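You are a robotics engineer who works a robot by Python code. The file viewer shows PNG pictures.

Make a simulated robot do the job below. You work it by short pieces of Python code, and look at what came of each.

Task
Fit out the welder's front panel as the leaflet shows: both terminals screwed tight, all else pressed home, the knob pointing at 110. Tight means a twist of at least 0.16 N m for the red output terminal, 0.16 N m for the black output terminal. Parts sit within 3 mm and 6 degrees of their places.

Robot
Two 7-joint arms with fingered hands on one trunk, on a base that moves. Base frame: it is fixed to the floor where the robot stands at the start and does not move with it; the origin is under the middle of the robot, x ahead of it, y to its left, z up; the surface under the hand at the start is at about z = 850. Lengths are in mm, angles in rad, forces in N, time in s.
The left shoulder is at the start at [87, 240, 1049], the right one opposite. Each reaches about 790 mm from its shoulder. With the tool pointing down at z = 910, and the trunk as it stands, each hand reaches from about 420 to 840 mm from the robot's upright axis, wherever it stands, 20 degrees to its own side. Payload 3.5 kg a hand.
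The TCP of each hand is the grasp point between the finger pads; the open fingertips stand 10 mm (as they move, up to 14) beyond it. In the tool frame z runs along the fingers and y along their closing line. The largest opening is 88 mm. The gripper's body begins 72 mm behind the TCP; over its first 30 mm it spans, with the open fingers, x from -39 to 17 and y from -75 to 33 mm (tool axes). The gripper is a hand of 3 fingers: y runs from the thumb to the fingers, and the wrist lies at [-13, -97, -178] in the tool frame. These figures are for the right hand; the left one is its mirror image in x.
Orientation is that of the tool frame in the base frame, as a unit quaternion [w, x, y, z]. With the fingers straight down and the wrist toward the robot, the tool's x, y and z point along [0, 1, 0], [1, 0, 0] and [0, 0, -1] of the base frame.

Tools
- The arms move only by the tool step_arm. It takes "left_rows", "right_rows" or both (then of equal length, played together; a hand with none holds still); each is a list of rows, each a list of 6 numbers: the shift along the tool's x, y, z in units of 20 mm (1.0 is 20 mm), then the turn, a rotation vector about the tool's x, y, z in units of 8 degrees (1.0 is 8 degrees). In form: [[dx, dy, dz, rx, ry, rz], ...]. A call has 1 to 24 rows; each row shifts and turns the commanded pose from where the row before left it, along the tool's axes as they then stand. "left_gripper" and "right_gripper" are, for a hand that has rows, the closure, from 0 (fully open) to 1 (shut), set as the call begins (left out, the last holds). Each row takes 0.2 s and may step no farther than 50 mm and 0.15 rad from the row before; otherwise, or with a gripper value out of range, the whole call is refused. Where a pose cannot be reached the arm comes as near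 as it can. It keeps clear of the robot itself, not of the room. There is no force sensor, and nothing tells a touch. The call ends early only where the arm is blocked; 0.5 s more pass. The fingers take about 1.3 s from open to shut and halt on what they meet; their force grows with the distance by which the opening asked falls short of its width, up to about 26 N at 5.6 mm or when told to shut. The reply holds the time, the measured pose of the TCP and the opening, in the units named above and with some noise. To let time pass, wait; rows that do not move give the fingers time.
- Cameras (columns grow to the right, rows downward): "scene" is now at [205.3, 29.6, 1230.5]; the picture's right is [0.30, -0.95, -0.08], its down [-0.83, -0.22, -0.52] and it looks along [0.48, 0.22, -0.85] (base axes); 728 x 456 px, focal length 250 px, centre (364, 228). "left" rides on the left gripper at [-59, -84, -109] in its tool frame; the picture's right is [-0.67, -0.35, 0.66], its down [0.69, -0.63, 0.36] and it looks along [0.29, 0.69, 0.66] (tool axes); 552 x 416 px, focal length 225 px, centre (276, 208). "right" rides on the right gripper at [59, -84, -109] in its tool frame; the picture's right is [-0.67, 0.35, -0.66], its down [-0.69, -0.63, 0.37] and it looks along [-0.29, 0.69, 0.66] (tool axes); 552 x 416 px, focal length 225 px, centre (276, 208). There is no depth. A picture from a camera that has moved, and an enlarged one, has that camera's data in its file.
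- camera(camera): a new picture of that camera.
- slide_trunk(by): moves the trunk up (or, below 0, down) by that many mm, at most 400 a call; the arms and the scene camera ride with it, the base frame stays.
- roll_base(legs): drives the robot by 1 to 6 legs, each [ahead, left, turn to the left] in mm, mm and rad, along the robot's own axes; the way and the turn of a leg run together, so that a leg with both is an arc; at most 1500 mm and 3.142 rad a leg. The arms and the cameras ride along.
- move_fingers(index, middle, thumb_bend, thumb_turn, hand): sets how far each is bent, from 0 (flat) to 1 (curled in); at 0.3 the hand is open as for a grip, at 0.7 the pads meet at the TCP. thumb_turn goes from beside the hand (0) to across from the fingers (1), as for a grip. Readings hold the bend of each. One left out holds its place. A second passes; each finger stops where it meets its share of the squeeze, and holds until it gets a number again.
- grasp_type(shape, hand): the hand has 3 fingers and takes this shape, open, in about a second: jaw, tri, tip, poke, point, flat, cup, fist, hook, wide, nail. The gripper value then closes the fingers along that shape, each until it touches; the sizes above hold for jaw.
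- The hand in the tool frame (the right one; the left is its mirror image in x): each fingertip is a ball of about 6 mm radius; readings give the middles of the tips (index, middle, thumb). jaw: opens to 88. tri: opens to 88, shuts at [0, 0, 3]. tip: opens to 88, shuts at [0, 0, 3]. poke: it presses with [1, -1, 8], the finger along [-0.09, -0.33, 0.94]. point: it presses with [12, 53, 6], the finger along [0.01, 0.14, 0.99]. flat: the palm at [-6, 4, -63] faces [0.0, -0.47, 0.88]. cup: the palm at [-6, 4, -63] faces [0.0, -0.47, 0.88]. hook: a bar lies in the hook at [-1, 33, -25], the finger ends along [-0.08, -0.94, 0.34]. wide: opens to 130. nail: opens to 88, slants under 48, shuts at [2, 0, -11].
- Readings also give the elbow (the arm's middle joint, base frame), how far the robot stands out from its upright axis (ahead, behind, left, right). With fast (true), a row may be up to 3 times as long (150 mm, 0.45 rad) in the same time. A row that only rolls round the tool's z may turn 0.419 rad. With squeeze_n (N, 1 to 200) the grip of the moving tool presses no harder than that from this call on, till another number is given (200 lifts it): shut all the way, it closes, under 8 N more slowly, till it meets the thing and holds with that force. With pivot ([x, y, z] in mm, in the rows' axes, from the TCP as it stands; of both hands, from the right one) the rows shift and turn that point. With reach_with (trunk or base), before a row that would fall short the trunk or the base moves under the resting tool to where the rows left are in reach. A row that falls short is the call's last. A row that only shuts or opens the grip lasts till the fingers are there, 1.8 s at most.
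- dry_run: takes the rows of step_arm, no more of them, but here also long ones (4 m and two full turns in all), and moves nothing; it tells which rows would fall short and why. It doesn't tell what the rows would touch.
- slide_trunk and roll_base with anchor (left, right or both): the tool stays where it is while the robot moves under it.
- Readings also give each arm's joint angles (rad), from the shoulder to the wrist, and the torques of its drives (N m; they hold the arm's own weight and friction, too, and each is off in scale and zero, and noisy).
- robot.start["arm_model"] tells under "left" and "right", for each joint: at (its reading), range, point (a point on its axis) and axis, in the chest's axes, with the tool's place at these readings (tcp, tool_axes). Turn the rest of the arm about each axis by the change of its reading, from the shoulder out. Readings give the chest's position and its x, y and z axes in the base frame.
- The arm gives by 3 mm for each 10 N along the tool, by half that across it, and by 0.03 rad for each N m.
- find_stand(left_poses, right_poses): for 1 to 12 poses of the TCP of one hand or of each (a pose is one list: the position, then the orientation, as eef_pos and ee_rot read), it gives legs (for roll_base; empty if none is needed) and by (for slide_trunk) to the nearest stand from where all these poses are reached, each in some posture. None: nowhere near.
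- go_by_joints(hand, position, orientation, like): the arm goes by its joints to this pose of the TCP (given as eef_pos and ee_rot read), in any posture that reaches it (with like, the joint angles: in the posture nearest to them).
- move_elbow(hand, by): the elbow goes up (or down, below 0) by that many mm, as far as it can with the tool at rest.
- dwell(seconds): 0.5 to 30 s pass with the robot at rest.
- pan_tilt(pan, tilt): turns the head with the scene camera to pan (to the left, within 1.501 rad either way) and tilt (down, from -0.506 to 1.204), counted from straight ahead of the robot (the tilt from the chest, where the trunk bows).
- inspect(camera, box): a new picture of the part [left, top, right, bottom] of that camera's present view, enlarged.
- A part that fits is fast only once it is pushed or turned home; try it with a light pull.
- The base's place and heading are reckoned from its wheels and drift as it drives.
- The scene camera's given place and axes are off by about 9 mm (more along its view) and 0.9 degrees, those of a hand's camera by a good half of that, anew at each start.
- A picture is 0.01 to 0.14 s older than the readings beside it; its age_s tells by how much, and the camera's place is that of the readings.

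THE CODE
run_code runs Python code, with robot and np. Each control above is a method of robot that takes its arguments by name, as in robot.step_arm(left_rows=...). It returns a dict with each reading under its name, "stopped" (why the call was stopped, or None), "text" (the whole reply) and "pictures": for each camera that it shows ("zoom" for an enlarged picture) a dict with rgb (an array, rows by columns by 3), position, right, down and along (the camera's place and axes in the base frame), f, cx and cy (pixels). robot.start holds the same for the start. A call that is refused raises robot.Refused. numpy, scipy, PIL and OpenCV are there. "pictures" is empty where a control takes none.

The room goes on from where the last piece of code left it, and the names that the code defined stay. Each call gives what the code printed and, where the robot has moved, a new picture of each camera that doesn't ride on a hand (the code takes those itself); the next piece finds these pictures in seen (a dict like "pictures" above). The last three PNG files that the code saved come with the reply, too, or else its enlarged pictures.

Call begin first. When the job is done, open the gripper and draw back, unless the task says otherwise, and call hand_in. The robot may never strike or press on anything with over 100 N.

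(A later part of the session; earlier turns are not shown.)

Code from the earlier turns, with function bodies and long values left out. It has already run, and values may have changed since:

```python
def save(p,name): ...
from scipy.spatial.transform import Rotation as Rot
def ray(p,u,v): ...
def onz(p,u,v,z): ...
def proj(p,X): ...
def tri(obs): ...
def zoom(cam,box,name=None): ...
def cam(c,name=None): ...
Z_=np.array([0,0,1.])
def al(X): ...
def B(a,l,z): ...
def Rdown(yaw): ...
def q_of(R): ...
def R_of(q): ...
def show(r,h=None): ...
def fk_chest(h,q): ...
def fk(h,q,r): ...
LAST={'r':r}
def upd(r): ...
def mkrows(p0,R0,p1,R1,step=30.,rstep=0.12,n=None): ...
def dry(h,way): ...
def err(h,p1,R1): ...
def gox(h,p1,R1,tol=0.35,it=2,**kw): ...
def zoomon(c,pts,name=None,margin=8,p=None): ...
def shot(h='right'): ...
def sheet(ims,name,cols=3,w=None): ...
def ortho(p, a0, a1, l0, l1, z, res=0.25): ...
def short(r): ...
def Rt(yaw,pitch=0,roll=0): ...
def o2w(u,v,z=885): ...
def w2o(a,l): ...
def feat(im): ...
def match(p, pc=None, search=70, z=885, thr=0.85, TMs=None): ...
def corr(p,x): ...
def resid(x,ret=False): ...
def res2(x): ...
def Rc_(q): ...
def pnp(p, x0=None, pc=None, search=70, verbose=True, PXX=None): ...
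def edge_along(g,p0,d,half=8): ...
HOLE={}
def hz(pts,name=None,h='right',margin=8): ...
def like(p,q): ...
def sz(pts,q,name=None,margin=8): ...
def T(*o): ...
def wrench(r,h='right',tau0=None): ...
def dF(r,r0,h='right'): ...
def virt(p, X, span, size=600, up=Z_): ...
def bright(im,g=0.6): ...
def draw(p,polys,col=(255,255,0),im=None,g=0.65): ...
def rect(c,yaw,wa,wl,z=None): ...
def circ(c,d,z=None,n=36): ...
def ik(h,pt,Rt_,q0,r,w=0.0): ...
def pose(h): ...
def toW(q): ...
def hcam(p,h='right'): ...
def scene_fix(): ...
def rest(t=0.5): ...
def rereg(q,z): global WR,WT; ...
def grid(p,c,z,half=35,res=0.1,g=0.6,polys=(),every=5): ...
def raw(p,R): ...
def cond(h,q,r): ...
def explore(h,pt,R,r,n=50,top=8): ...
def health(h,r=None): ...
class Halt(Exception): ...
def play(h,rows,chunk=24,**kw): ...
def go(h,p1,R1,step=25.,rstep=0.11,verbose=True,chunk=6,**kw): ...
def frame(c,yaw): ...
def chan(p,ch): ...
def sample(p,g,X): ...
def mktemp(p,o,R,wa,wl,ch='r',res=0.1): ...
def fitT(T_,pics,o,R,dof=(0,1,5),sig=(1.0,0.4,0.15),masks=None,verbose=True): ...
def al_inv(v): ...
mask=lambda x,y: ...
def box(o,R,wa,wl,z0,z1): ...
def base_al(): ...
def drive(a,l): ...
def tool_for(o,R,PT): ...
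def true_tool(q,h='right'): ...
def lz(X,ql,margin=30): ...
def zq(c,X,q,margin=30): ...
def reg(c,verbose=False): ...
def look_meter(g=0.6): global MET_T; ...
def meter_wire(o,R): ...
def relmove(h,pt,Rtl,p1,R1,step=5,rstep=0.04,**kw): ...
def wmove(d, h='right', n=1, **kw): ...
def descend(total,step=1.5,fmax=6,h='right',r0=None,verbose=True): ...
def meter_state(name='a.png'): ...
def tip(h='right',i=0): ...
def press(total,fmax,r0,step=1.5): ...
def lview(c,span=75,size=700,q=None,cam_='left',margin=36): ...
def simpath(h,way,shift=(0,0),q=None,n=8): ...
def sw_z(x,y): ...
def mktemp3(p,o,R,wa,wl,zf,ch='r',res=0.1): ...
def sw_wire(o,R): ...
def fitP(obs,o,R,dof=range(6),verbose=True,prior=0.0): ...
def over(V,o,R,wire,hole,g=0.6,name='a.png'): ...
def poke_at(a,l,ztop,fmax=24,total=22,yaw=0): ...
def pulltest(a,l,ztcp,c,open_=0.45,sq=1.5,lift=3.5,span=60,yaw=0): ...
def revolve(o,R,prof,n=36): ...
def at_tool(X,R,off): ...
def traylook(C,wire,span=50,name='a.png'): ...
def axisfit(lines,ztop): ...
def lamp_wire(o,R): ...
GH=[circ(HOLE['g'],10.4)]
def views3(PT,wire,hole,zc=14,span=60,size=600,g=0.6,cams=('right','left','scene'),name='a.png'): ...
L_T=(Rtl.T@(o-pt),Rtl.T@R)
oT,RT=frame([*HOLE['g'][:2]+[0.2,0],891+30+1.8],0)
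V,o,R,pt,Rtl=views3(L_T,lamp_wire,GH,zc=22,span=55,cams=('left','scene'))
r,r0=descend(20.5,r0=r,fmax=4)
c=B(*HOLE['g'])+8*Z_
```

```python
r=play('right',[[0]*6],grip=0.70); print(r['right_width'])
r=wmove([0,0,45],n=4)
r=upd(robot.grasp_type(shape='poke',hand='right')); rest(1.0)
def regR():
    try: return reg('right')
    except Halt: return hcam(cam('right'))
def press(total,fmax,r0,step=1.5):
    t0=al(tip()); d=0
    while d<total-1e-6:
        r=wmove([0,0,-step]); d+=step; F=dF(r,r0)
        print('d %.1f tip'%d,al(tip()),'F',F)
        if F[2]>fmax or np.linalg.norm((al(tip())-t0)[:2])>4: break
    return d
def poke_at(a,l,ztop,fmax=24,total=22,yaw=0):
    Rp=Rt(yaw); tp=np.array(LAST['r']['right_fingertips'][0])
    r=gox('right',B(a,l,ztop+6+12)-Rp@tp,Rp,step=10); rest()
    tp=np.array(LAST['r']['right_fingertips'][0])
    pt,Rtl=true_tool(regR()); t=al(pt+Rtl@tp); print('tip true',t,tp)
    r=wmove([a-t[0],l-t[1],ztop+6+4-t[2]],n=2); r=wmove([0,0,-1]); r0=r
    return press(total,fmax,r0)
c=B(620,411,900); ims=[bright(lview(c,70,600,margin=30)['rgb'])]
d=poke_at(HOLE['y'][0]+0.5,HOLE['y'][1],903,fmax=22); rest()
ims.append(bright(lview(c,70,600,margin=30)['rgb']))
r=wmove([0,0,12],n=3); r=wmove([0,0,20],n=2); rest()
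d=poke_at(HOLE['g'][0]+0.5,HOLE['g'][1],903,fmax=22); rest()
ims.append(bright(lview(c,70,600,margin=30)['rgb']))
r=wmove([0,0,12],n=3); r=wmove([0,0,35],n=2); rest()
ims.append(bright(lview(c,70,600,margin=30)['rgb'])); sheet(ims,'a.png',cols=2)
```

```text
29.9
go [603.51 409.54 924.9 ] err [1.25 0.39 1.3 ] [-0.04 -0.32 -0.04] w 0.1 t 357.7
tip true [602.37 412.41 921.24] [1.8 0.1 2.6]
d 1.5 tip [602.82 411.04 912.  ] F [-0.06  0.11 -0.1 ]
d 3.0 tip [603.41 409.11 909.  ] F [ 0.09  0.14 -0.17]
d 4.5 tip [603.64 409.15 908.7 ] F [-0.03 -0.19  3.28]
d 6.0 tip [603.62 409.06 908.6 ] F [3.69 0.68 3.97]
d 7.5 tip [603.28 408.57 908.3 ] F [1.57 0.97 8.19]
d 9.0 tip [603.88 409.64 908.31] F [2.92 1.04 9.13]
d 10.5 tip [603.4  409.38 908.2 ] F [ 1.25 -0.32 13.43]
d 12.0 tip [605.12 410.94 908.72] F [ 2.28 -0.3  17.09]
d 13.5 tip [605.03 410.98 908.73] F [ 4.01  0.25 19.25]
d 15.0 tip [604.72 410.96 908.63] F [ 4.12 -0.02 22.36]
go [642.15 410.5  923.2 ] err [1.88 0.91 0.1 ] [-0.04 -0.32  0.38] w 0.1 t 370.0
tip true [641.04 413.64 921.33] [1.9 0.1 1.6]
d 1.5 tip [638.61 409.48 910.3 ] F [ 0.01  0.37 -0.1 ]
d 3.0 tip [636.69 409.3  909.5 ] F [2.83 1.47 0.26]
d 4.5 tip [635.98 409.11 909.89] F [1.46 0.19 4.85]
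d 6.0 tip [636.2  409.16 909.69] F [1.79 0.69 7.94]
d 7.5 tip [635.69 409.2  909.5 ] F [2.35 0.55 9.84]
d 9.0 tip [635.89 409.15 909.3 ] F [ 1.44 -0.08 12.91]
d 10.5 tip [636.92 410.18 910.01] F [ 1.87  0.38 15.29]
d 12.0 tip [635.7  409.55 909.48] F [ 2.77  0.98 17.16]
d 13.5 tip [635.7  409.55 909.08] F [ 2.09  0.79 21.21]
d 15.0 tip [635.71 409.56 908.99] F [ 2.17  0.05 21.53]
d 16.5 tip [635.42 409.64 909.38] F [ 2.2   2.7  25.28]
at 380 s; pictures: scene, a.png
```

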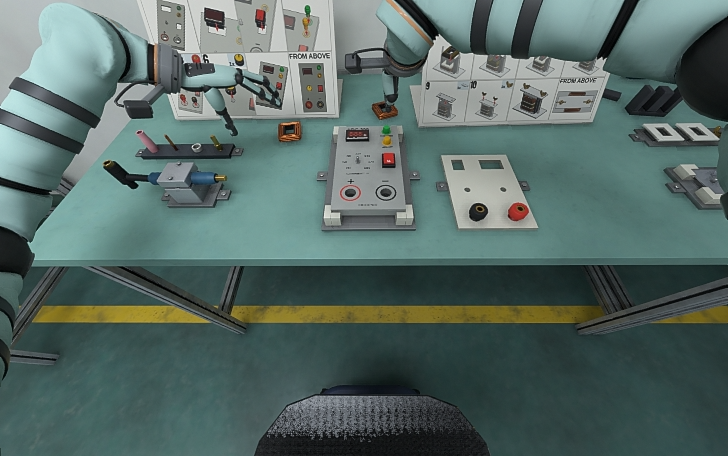

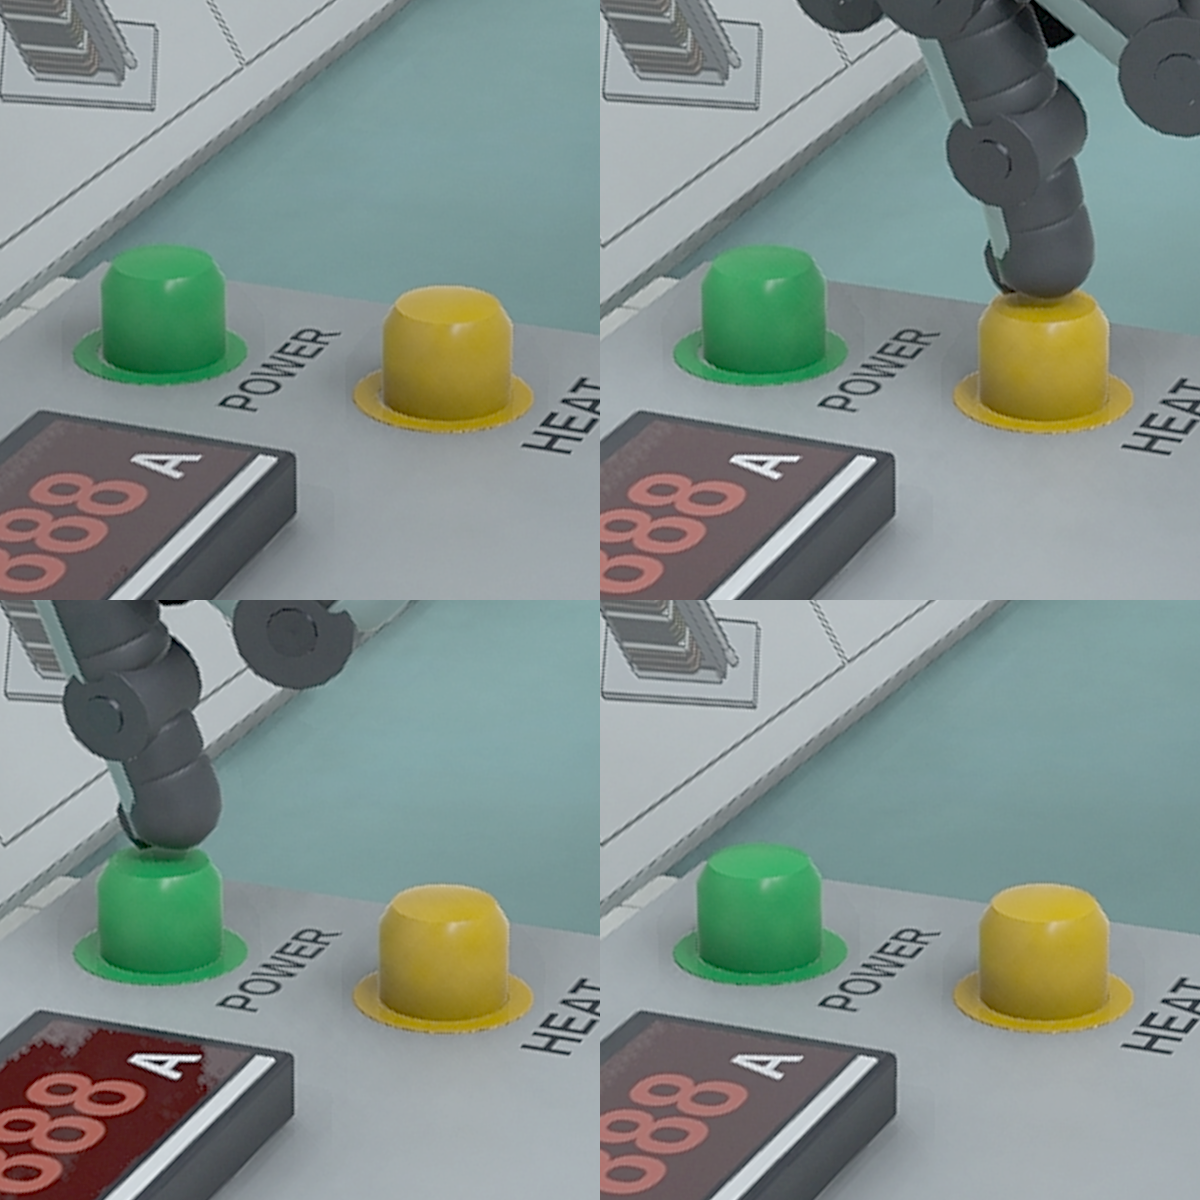

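```python
def pulltest(a,l,ztcp,c,shape='tri',open_=0.68,sq=1.0,lift=3.0,span=60,yaw=0,up=30):
    if LAST['r']['right_shape']!=shape: upd(robot.grasp_type(shape=shape,hand='right'))
    r=play('right',[[0]*6],grip=open_,squeeze_n=10)
    r=gox('right',B(a,l,ztcp+25),Rt(yaw),step=10); rest()
    t=al(true_tool(regR())[0]); r=wmove([a-t[0],l-t[1],ztcp-t[2]],n=4)
    r=play('right',[[0]*6],grip=1.0,squeeze_n=sq); r=rest(2.0); print(r['right_width'],r['right_fingertips'])
    q=reg('left',True); ims=[bright(lview(c,span,500,q=q,margin=28)['rgb'])]; r0=r
    for i in range(2):
        r=wmove([0,0,lift/2]); print(al(pose('right')[0]),dF(r,r0),r['right_width'])
    rest(); q=reg('left',True); ims.append(bright(lview(c,span,500,q=q,margin=28)['rgb']))
    r=wmove([0,0,-lift],n=2); rest()
    r=play('right',[[0]*6],grip=open_,squeeze_n=10)
    r=wmove([0,0,up],n=4); rest()
    q=reg('left',True); ims.append(bright(lview(c,span,500,q=q,margin=28)['rgb'])); return ims
ims=pulltest(*HOLE['g'][:2],901.5,B(*HOLE['g'])+8*Z_,yaw=-0.55,span=50)
ims+=pulltest(*HOLE['y'][:2],901.5,B(*HOLE['y'])+8*Z_,yaw=-0.8,span=50,up=60)
sheet(ims,'a.png')
```

```text
go [637.15 411.19 925.7 ] err [-0.62  0.1  -0.8 ] [-0.3   0.13  0.1 ] w 28.4 t 385.8
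pnp: few marks ['HEAT', '110', '140', '170']
7.7 [[8.4, 9.0, 4.1], [-7.5, 9.6, 3.7], [-0.5, -12.0, 2.4]]
pnp n 13 med px 0.04 max 0.61 corr [-0.57 -0.3   0.08] [-0.18  0.01  0.11]
[638.68 411.07 901.6 ] [ 1.11  0.61 -1.28] 7.6
[638.13 412.06 903.5 ] [-0.24  0.49 -2.33] 7.6
pnp n 13 med px 0.04 max 0.63 corr [-1.13  0.34  0.77] [-0.21  0.32 -0.14]
pnp n 14 med px 0.04 max 0.58 corr [-0.46 -0.32  0.04] [-0.17 -0.02  0.11]
go [601.52 410.21 927.4 ] err [-0.34 -0.74  0.9 ] [-0.03  0.11 -0.3 ] w 27.6 t 399.0
8.5 [[7.6, 10.8, 3.2], [-7.0, 11.1, 2.8], [-0.2, -12.1, 2.2]]
pnp n 12 med px 0.04 max 0.66 corr [-0.68 -0.5   0.08] [-0.2   0.02  0.11]
[600.38 409.49 901.2 ] [ 1.47  0.31 -2.3 ] 8.4
[601.14 411.04 902.7 ] [ 0.99  0.17 -2.07] 8.4
pnp n 12 med px 0.04 max 0.65 corr [-1.98 -3.59 -0.46] [-0.75  0.29  0.54]
pnp n 14 med px 0.04 max 0.59 corr [-0.5  -0.05 -0.21] [-0.15 -0.    0.12]
at 410 s; pictures: scene, a.png
```

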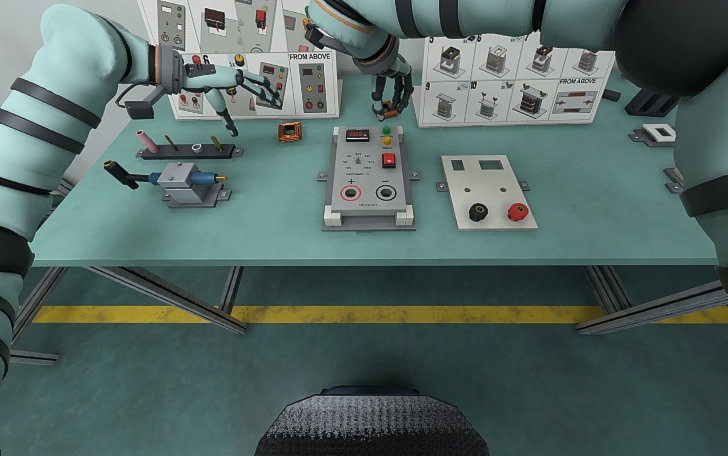

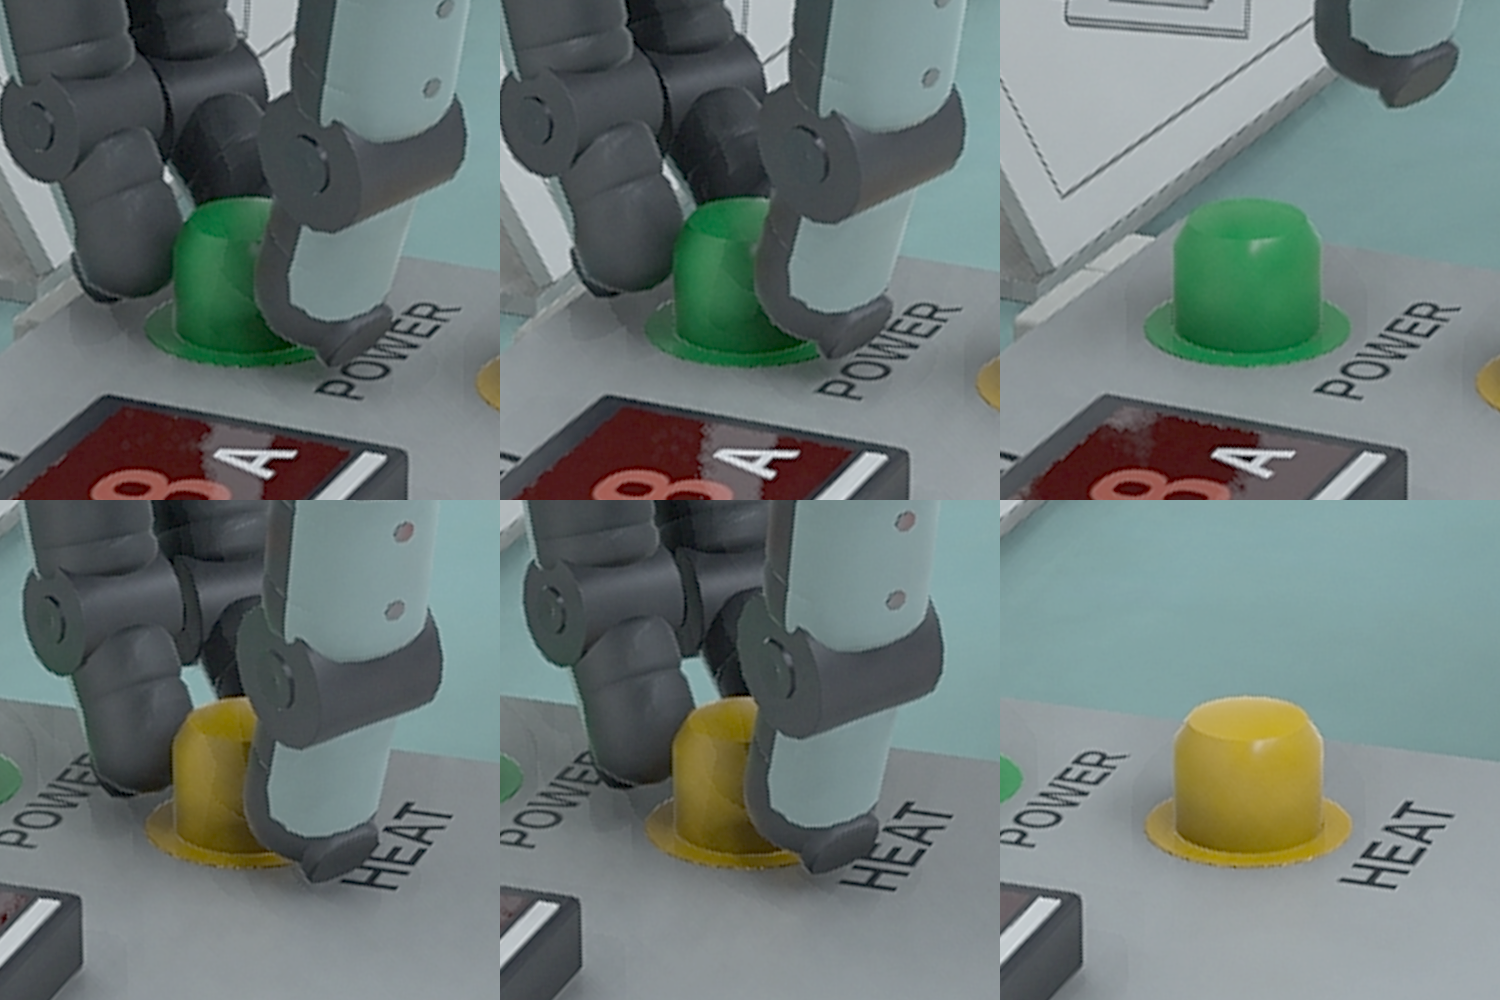

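```python
r=go('right',B(480,400,985),Rt(-0.3),grip=0.4)
r=go('left',B(505,660,975),Rt(-1.2,-0.35))
for dl,da in ((0,0),(120,0),(120,-50)):
  for k in 'kr':
    print(k,dl,da); X=B(*HOLE[k][:2],910)
    simpath('right',[(X,Rt(0)),(X,Rt(0.8)),(X,Rt(0)),(X,Rt(-1.4))],(da,dl),n=4)
print(dry('right',[(B(464,482,910),Rt(0))]+[(B(464,482,910),Rt(y)) for y in (0.4,0.8,0.4,0,-0.4,-0.8,-1.2,-1.5,-1.8)]))
print(dry('right',[(B(464,418,910),Rt(0))]+[(B(464,418,910),Rt(y)) for y in (0.4,0.8,0.4,0,-0.4,-0.8,-1.2,-1.5,-1.8)]))
```

```text
go [481.51 400.58 982.5 ] err [ 1.51  0.58 -2.5 ] [ 0.16 -0.05  0.33] w 51.1 t 411.2 cond 0.43 margin 0.60 roll: [5.236, -1.047]
go [503.87 661.53 974.2 ] err [-1.13  1.53 -0.8 ] [ 0.36 -0.15  0.08] w 87.9 t 412.5 cond 0.35 margin 0.52 roll: [0.873, -2.269]
k 0 0
   [ 2.16  0.82 -1.72  2.03 -2.39  1.47 -1.77] e 0.000 cond 0.40 elbow [ 334.84  141.45 1190.32]
   [ 2.03  1.02 -1.66  2.   -2.04  0.88 -2.57] e 0.000 cond 0.26 elbow [ 320.25   79.95 1165.59]
   [ 2.16  0.82 -1.71  2.03 -2.4   1.48 -1.78] e 0.000 cond 0.30 elbow [ 335.31  140.8  1188.79]
   [ 2.22  0.43 -1.78  1.45 -2.14  2.24 -1.21] e 0.000 cond 0.34 elbow [ 345.37  257.9  1180.64]
r 0 0
   [ 2.19  0.62 -1.69  1.86 -2.36  1.51 -1.76] e 0.000 cond 0.40 elbow [ 345.85  202.78 1186.97]
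   [ 2.04  0.82 -1.61  1.89 -2.09  0.95 -2.49] e 0.000 cond 0.28 elbow [ 344.46  135.06 1159.56]
   [ 2.18  0.62 -1.69  1.86 -2.36  1.51 -1.76] e 0.000 cond 0.32 elbow [ 346.06  202.57 1186.43]
   [ 2.25  0.21 -1.79  1.19 -2.1   2.28 -1.29] e 0.000 cond 0.28 elbow [ 332.08  322.5  1168.68]
k 120 0
   [ 2.12  1.22 -1.79  2.22 -2.42  1.34 -1.9 ] e 0.000 cond 0.36 elbow [ 279.74  153.02 1185.54]
   [ 2.01  1.38 -1.74  2.1  -1.8   0.76 -2.92] e 0.000 cond 0.23 elbow [ 251.5   115.23 1166.86]
   [ 2.08  1.23 -1.75  2.22 -2.43  1.36 -1.93] e 0.000 cond 0.26 elbow [ 280.67  150.37 1179.29]
   [ 2.16  0.81 -1.79  1.79 -2.26  2.21 -1.21] e 0.000 cond 0.42 elbow [ 336.87  263.82 1187.  ]
r 120 0
   [ 2.14  1.01 -1.75  2.14 -2.42  1.42 -1.82] e 0.000 cond 0.39 elbow [ 314.61  208.55 1189.84]
   [ 2.03  1.19 -1.7   2.07 -1.95  0.82 -2.7 ] e 0.000 cond 0.25 elbow [ 290.82  156.44 1168.16]
   [ 2.13  1.01 -1.73  2.14 -2.43  1.43 -1.83] e 0.000 cond 0.28 elbow [ 315.4   207.12 1186.53]
   [ 2.19  0.61 -1.78  1.63 -2.19  2.22 -1.19] e 0.000 cond 0.39 elbow [ 346.37  323.31 1185.7 ]
k 120 -50
   [ 2.08  1.16 -1.77  2.02 -2.35  1.26 -2.01] e 0.000 cond 0.36 elbow [ 243.97  165.74 1177.1 ]
   [ 2.2   1.24 -2.01  1.9  -1.58  0.58 -3.  ] e 0.034 cond 0.19 elbow [ 221.83  150.82 1196.24]
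   [ 2.28  1.11 -2.04  2.01 -2.25  1.07 -1.87] e 0.000 cond 0.20 elbow [ 238.02  187.34 1216.04]
   [ 2.3   0.68 -2.07  1.55 -1.97  1.91 -1.23] e 0.000 cond 0.36 elbow [ 282.4   307.97 1214.04]
r 120 -50
   [ 2.1   0.97 -1.74  1.94 -2.36  1.34 -1.93] e 0.000 cond 0.37 elbow [ 273.36  216.84 1179.02]
   [ 1.96  1.11 -1.63  1.85 -1.83  0.83 -2.91] e 0.000 cond 0.25 elbow [ 257.36  170.26 1151.38]
   [ 2.07  0.97 -1.7   1.94 -2.38  1.37 -1.96] e 0.000 cond 0.28 elbow [ 274.74  214.   1172.23]
   [ 2.17  0.55 -1.82  1.4  -2.22  2.2  -1.35] e 0.000 cond 0.34 elbow [ 300.89  340.19 1174.13]
every row is in reach
right fingertips at the last pose, as now bent (base frame): [[329.0, 560.0, 906.0], [315.0, 560.0, 907.0], [319.0, 625.0, 908.0]]
every row is in reach
right fingertips at the last pose, as now bent (base frame): [[346.0, 499.0, 906.0], [332.0, 498.0, 907.0], [336.0, 563.0, 908.0]]
at 412 s; pictures: scene
```

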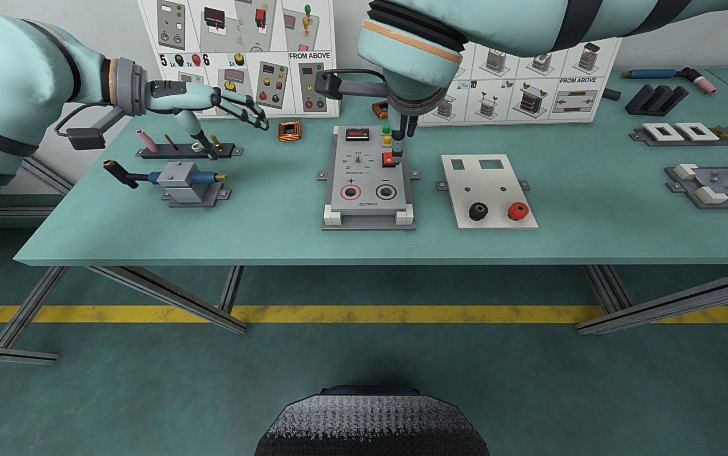

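```python
def term_wire(o,R): return revolve(o,R,[(0,6),(0,13),(0,25.5),(-2.3,29.5),(-16,29.5),(-16,19.4),(-32.5,19.4),(-34,17)])+[[o,o-34*R[:,2]]]
KC=np.array([433.0,256.0,884]); RC=np.array([433.4,186,884])
r=go('right',B(433,256,950),Rt(-0.6),grip=0.4)
r=gox('right',at_tool(B(KC[0],KC[1],900),Rt(-0.6),[0,-1,0]),Rt(-0.6),step=10); rest()
V=traylook(KC,term_wire,70)
```

```text
go [433.61 257.11 952.2 ] err [0.61 1.11 2.2 ] [-0.25  0.03 -0.06] w 51.1 t 415.1 cond 0.46 margin 0.24 roll: [4.887, -1.222]
go [436.35 255.4  900.2 ] err [ 2.52 -0.04  0.2 ] [-0.25  0.03 -0.06] w 51.1 t 417.8
at 418 s; pictures: scene, a.png
```

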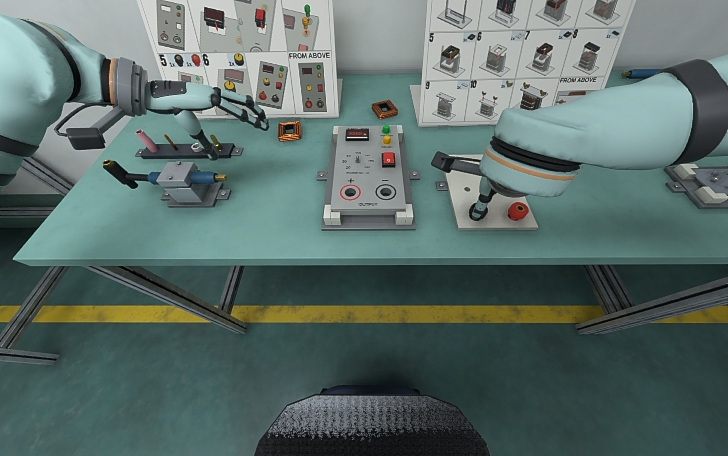

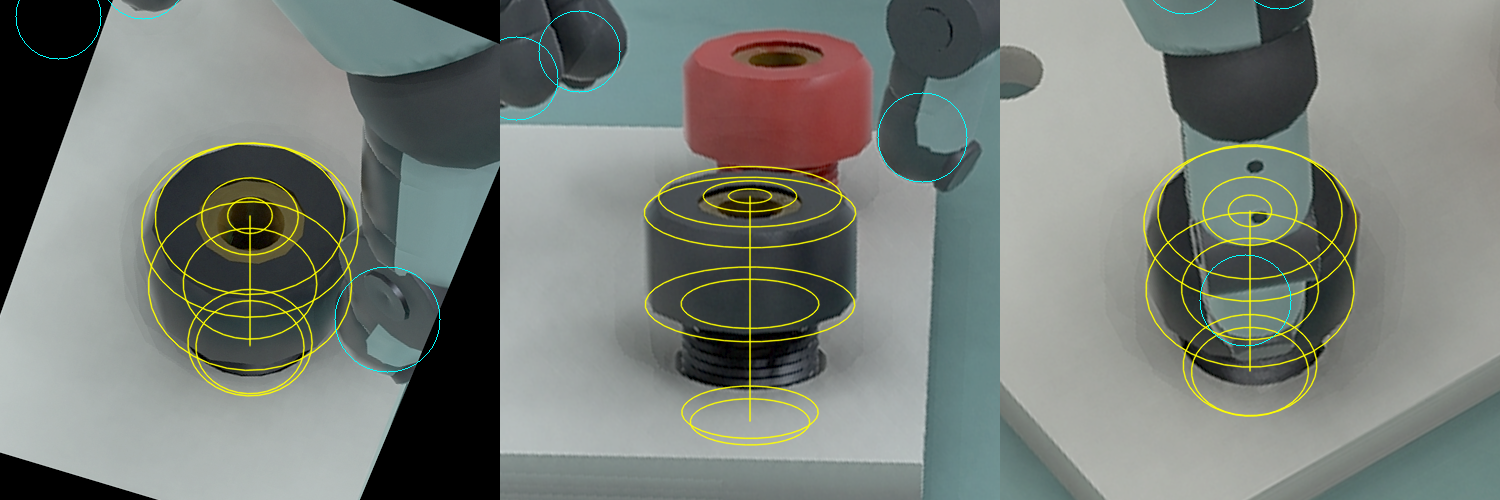

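```python
def term_wire(o,R): return revolve(o,R,[(0,14),(0,25.5),(-2.3,29.5),(-14.5,29.5),(-14.5,19.4),(-32,19.4),(-33.5,17)])+[[o,o-34*R[:,2]]]
r=wmove([-2.4,0,-5],n=2); rest(); t=al(pose('right')[0]); print(t)
r=wmove([433.8-t[0],255.3-t[1],879.8-t[2]],n=4)
r=play('right',[[0]*6],grip=1.0,squeeze_n=12); r=rest(); print(r['right_width'],r['right_fingertips'],al(pose('right')[0]))
r=wmove([0,0,16],n=4); r=wmove([0,0,60],n=3); r=rest(); print(r['right_width'],r['right_fingertips'],al(pose('right')[0]))
K_T=(np.array([0,-1,-3.7]),Rt(0.6).T@frame([0,0,0],0)[1])
r=go('right',B(460,380,970),Rt(0.1))
oT,RT=frame([*HOLE['k'][:2],891+33.5+30],0)
r=go('right',*tool_for(oT,RT,K_T))
oT,RT=frame([*HOLE['k'][:2],891+33.5+8],0)
r=go('right',*tool_for(oT,RT,K_T),step=8); rest()
KH=[circ(HOLE['k'],20.5)]
V,o,R,pt,Rtl=views3(K_T,term_wire,KH,zc=22,span=65)
```

```text
[433.7  255.95 895.2 ]
23.5 [[8.0, 17.1, 3.9], [-7.4, 16.3, 2.7], [-0.3, -20.6, 1.7]] [432.01 254.03 879.6 ]
22.7 [[8.0, 17.1, 3.9], [-6.9, 15.3, 2.5], [0.7, -19.4, 2.0]] [433.37 255.52 955.  ]
go [459.53 378.87 971.1 ] err [-0.47 -1.13  1.1 ] [ 0.   0.  -0.1] w 20.0 t 428.1 cond 0.39 margin 0.40 roll: [5.76, -0.698]
go [466.5 419.1 950.7] err [ 1.61  0.09 -0.1 ] [ 0.3  -0.36  0.12] w 20.0 t 429.7 cond 0.31 margin 0.48 roll: [6.109, -0.349]
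go [464.73 419.08 927.9 ] err [-0.16  0.07 -0.9 ] [-0.37  0.27 -0.03] w 20.0 t 430.5 cond 0.31 margin 0.47 roll: [6.109, -0.349]
pnp n 12 med px 0.05 max 0.29 corr [-0.69 -0.17  0.45] [-0.07  0.05  0.08]
pnp n 8 med px 0.02 max 0.16 corr [0.41 0.3  0.23] [ 0.01 -0.14  0.18]
part at [463.1  418.78 932.27] rot [ 0.09  0.39 -0.12]
at 431 s; pictures: scene, a.png
```

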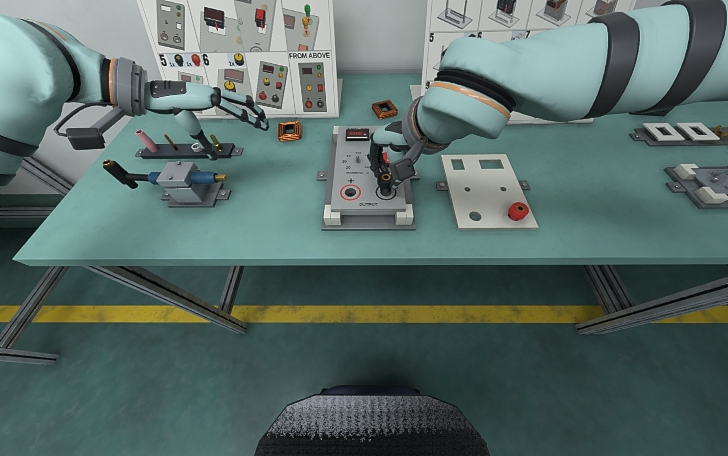

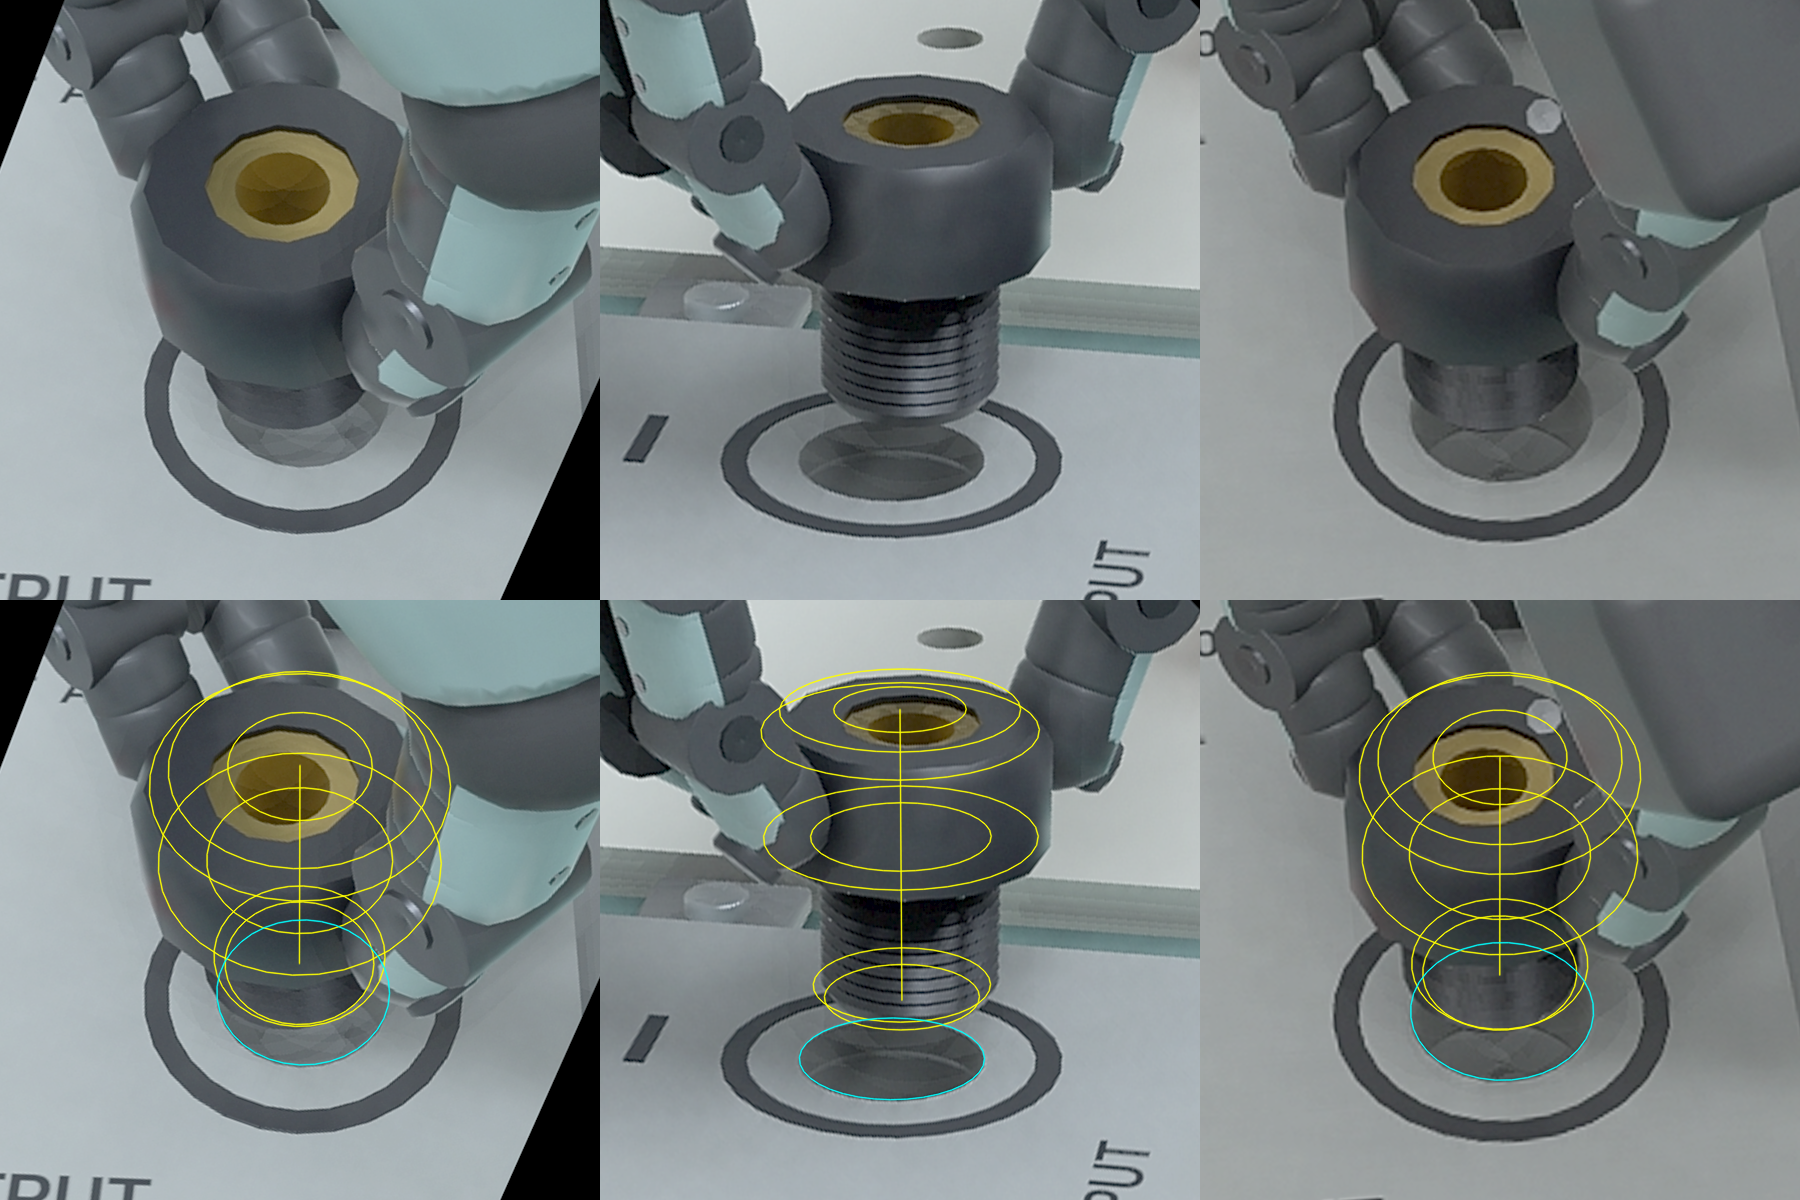

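```python
X,res=T((V['left'],312,124),(V['scene'],284,177),(V['right'],282,187)); print(X,res)
o,R=axisfit([(V['left'],(312,124),(310,360)),(V['scene'],(284,177),(291,385)),(V['right'],(282,187),(291,385))],X[2]+0.6)
K_T=(Rtl.T@(o-pt),Rtl.T@R); print(K_T[0])
def term_wire(o,R): return revolve(o,R,[(-0.6,14),(0,25.5),(-2.3,29.7),(-14,29.7),(-14,19.6),(-30.5,19.6),(-32,17)])+[[o,o-32*R[:,2]]]
oT,RT=frame([*HOLE['k'][:2],891+32+1.5],0)
r=relmove('right',pt,Rtl,*tool_for(oT,RT,K_T)); r=rest(); print(r['right_width'],r['right_fingertips'])
V,o,R,pt,Rtl=views3(K_T,term_wire,KH,zc=22,span=65)
```

```text
[461.36 420.52 931.23] [0.18 0.11 0.2 ]
top [461.48 420.55 931.83] 30 below [461.79 419.94 901.83] lean deg [-0.59  1.17]
[ 2.37 -1.33 -3.24]
20.9 [[6.3, 17.3, 3.6], [-6.9, 15.3, 2.5], [0.6, -19.7, 3.1]]
pnp n 12 med px 0.06 max 0.30 corr [-0.67 -0.14  0.43] [-0.07  0.05  0.08]
pnp n 9 med px 0.04 max 0.17 corr [ 0.02  0.08 -0.15] [-0.03 -0.09  0.17]
part at [464.16 418.69 924.09] rot [ 0.23  0.07 -0.01]
at 432 s; pictures: scene, a.png
```

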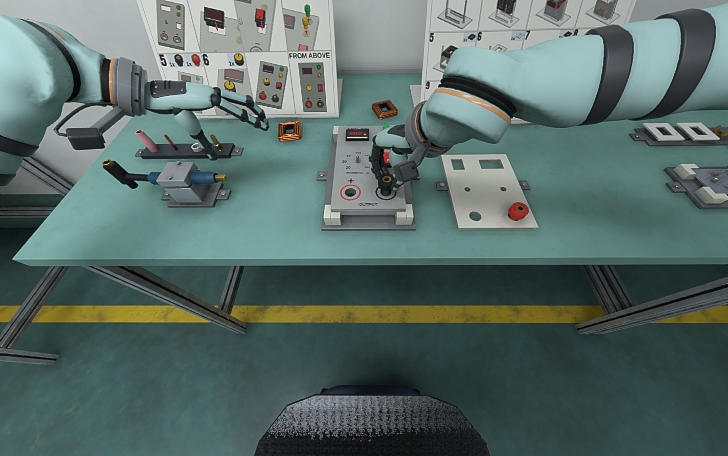

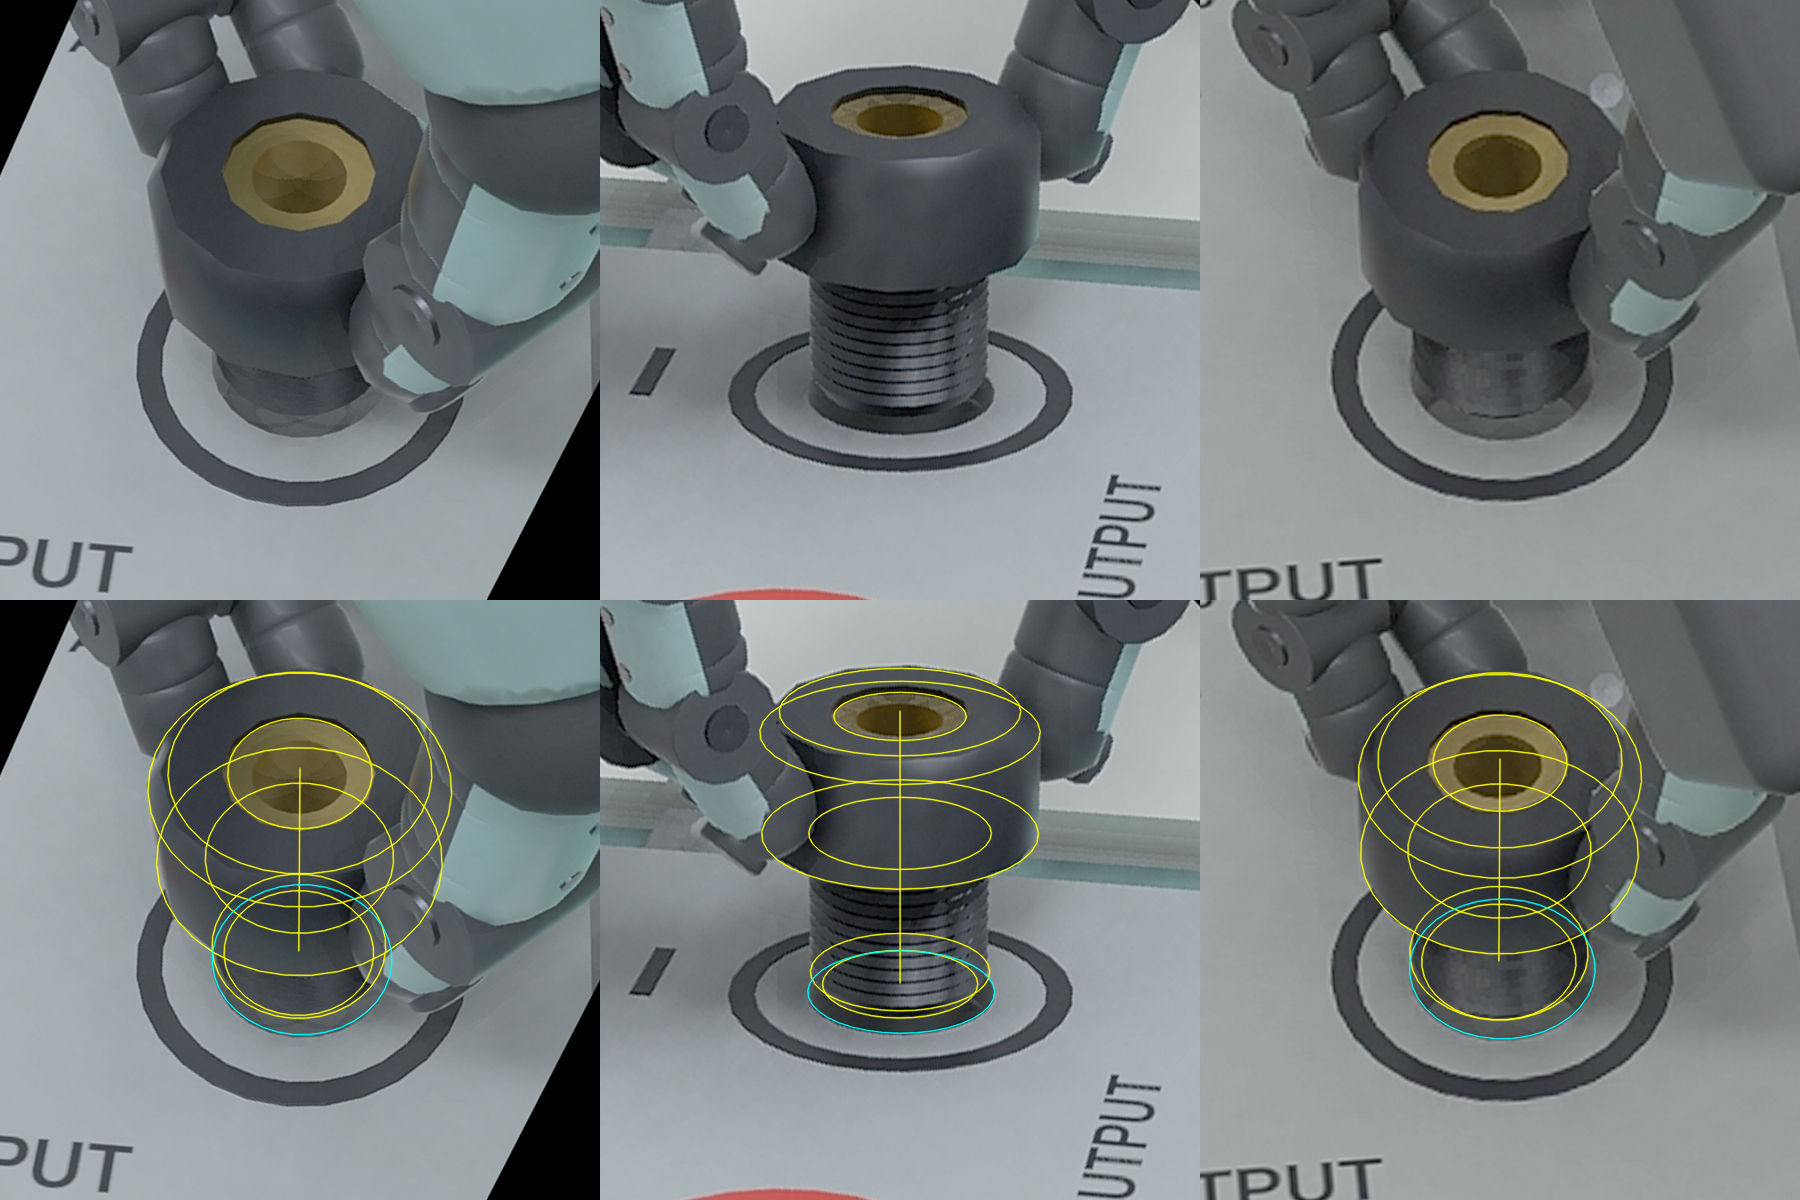

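```python
r=wmove([-0.2,-0.25,-0.5])
r,r0=descend(21,r0=r,fmax=3.5)
rest(); V,o,R,pt,Rtl=views3(K_T,term_wire,KH,zc=14,span=65)
```

```text
d 1.5 moved 2.4 [466.57 417.52 918.1 ] F [-0.04 -0.72  0.31] w 20.9
d 3.0 moved 1.9 [466.77 416.01 918.6 ] F [-0.39 -0.92  0.8 ] w 20.8
d 4.5 moved 4.7 [467.14 416.94 915.8 ] F [ 0.1  -0.76  1.26] w 20.8
d 6.0 moved 6.9 [466.87 417.12 913.6 ] F [-0.16 -0.43  0.09] w 20.8
d 7.5 moved 6.8 [468.07 415.84 913.7 ] F [-0.47 -0.92  1.35] w 20.8
d 9.0 moved 9.6 [466.98 417.5  910.9 ] F [-0.27 -0.39  0.86] w 20.8
d 10.5 moved 10.4 [466.58 417.93 910.1 ] F [ 0.56  0.01 -1.25] w 20.9
d 12.0 moved 13.1 [466.64 417.39 907.4 ] F [-0.3  -0.72  0.52] w 20.9
d 13.5 moved 13.6 [466.24 417.09 906.9 ] F [ 0.79 -0.52  0.6 ] w 21.2
d 15.0 moved 15.2 [465.94 417.49 905.3 ] F [ 2.76 -1.7   1.28] w 21.2
d 16.5 moved 15.7 [466.01 417.37 904.8 ] F [ 3.62 -3.04  3.62] w 20.8
pnp n 12 med px 0.06 max 0.47 corr [-0.54 -0.64  0.19] [-0.13 -0.04  0.08]
pnp n 9 med px 0.03 max 0.17 corr [0.23 0.14 0.12] [-0.   -0.09  0.13]
part at [463.5  418.32 908.5 ] rot [ 0.36 -0.04 -0.02]
at 439 s; pictures: scene, a.png
```

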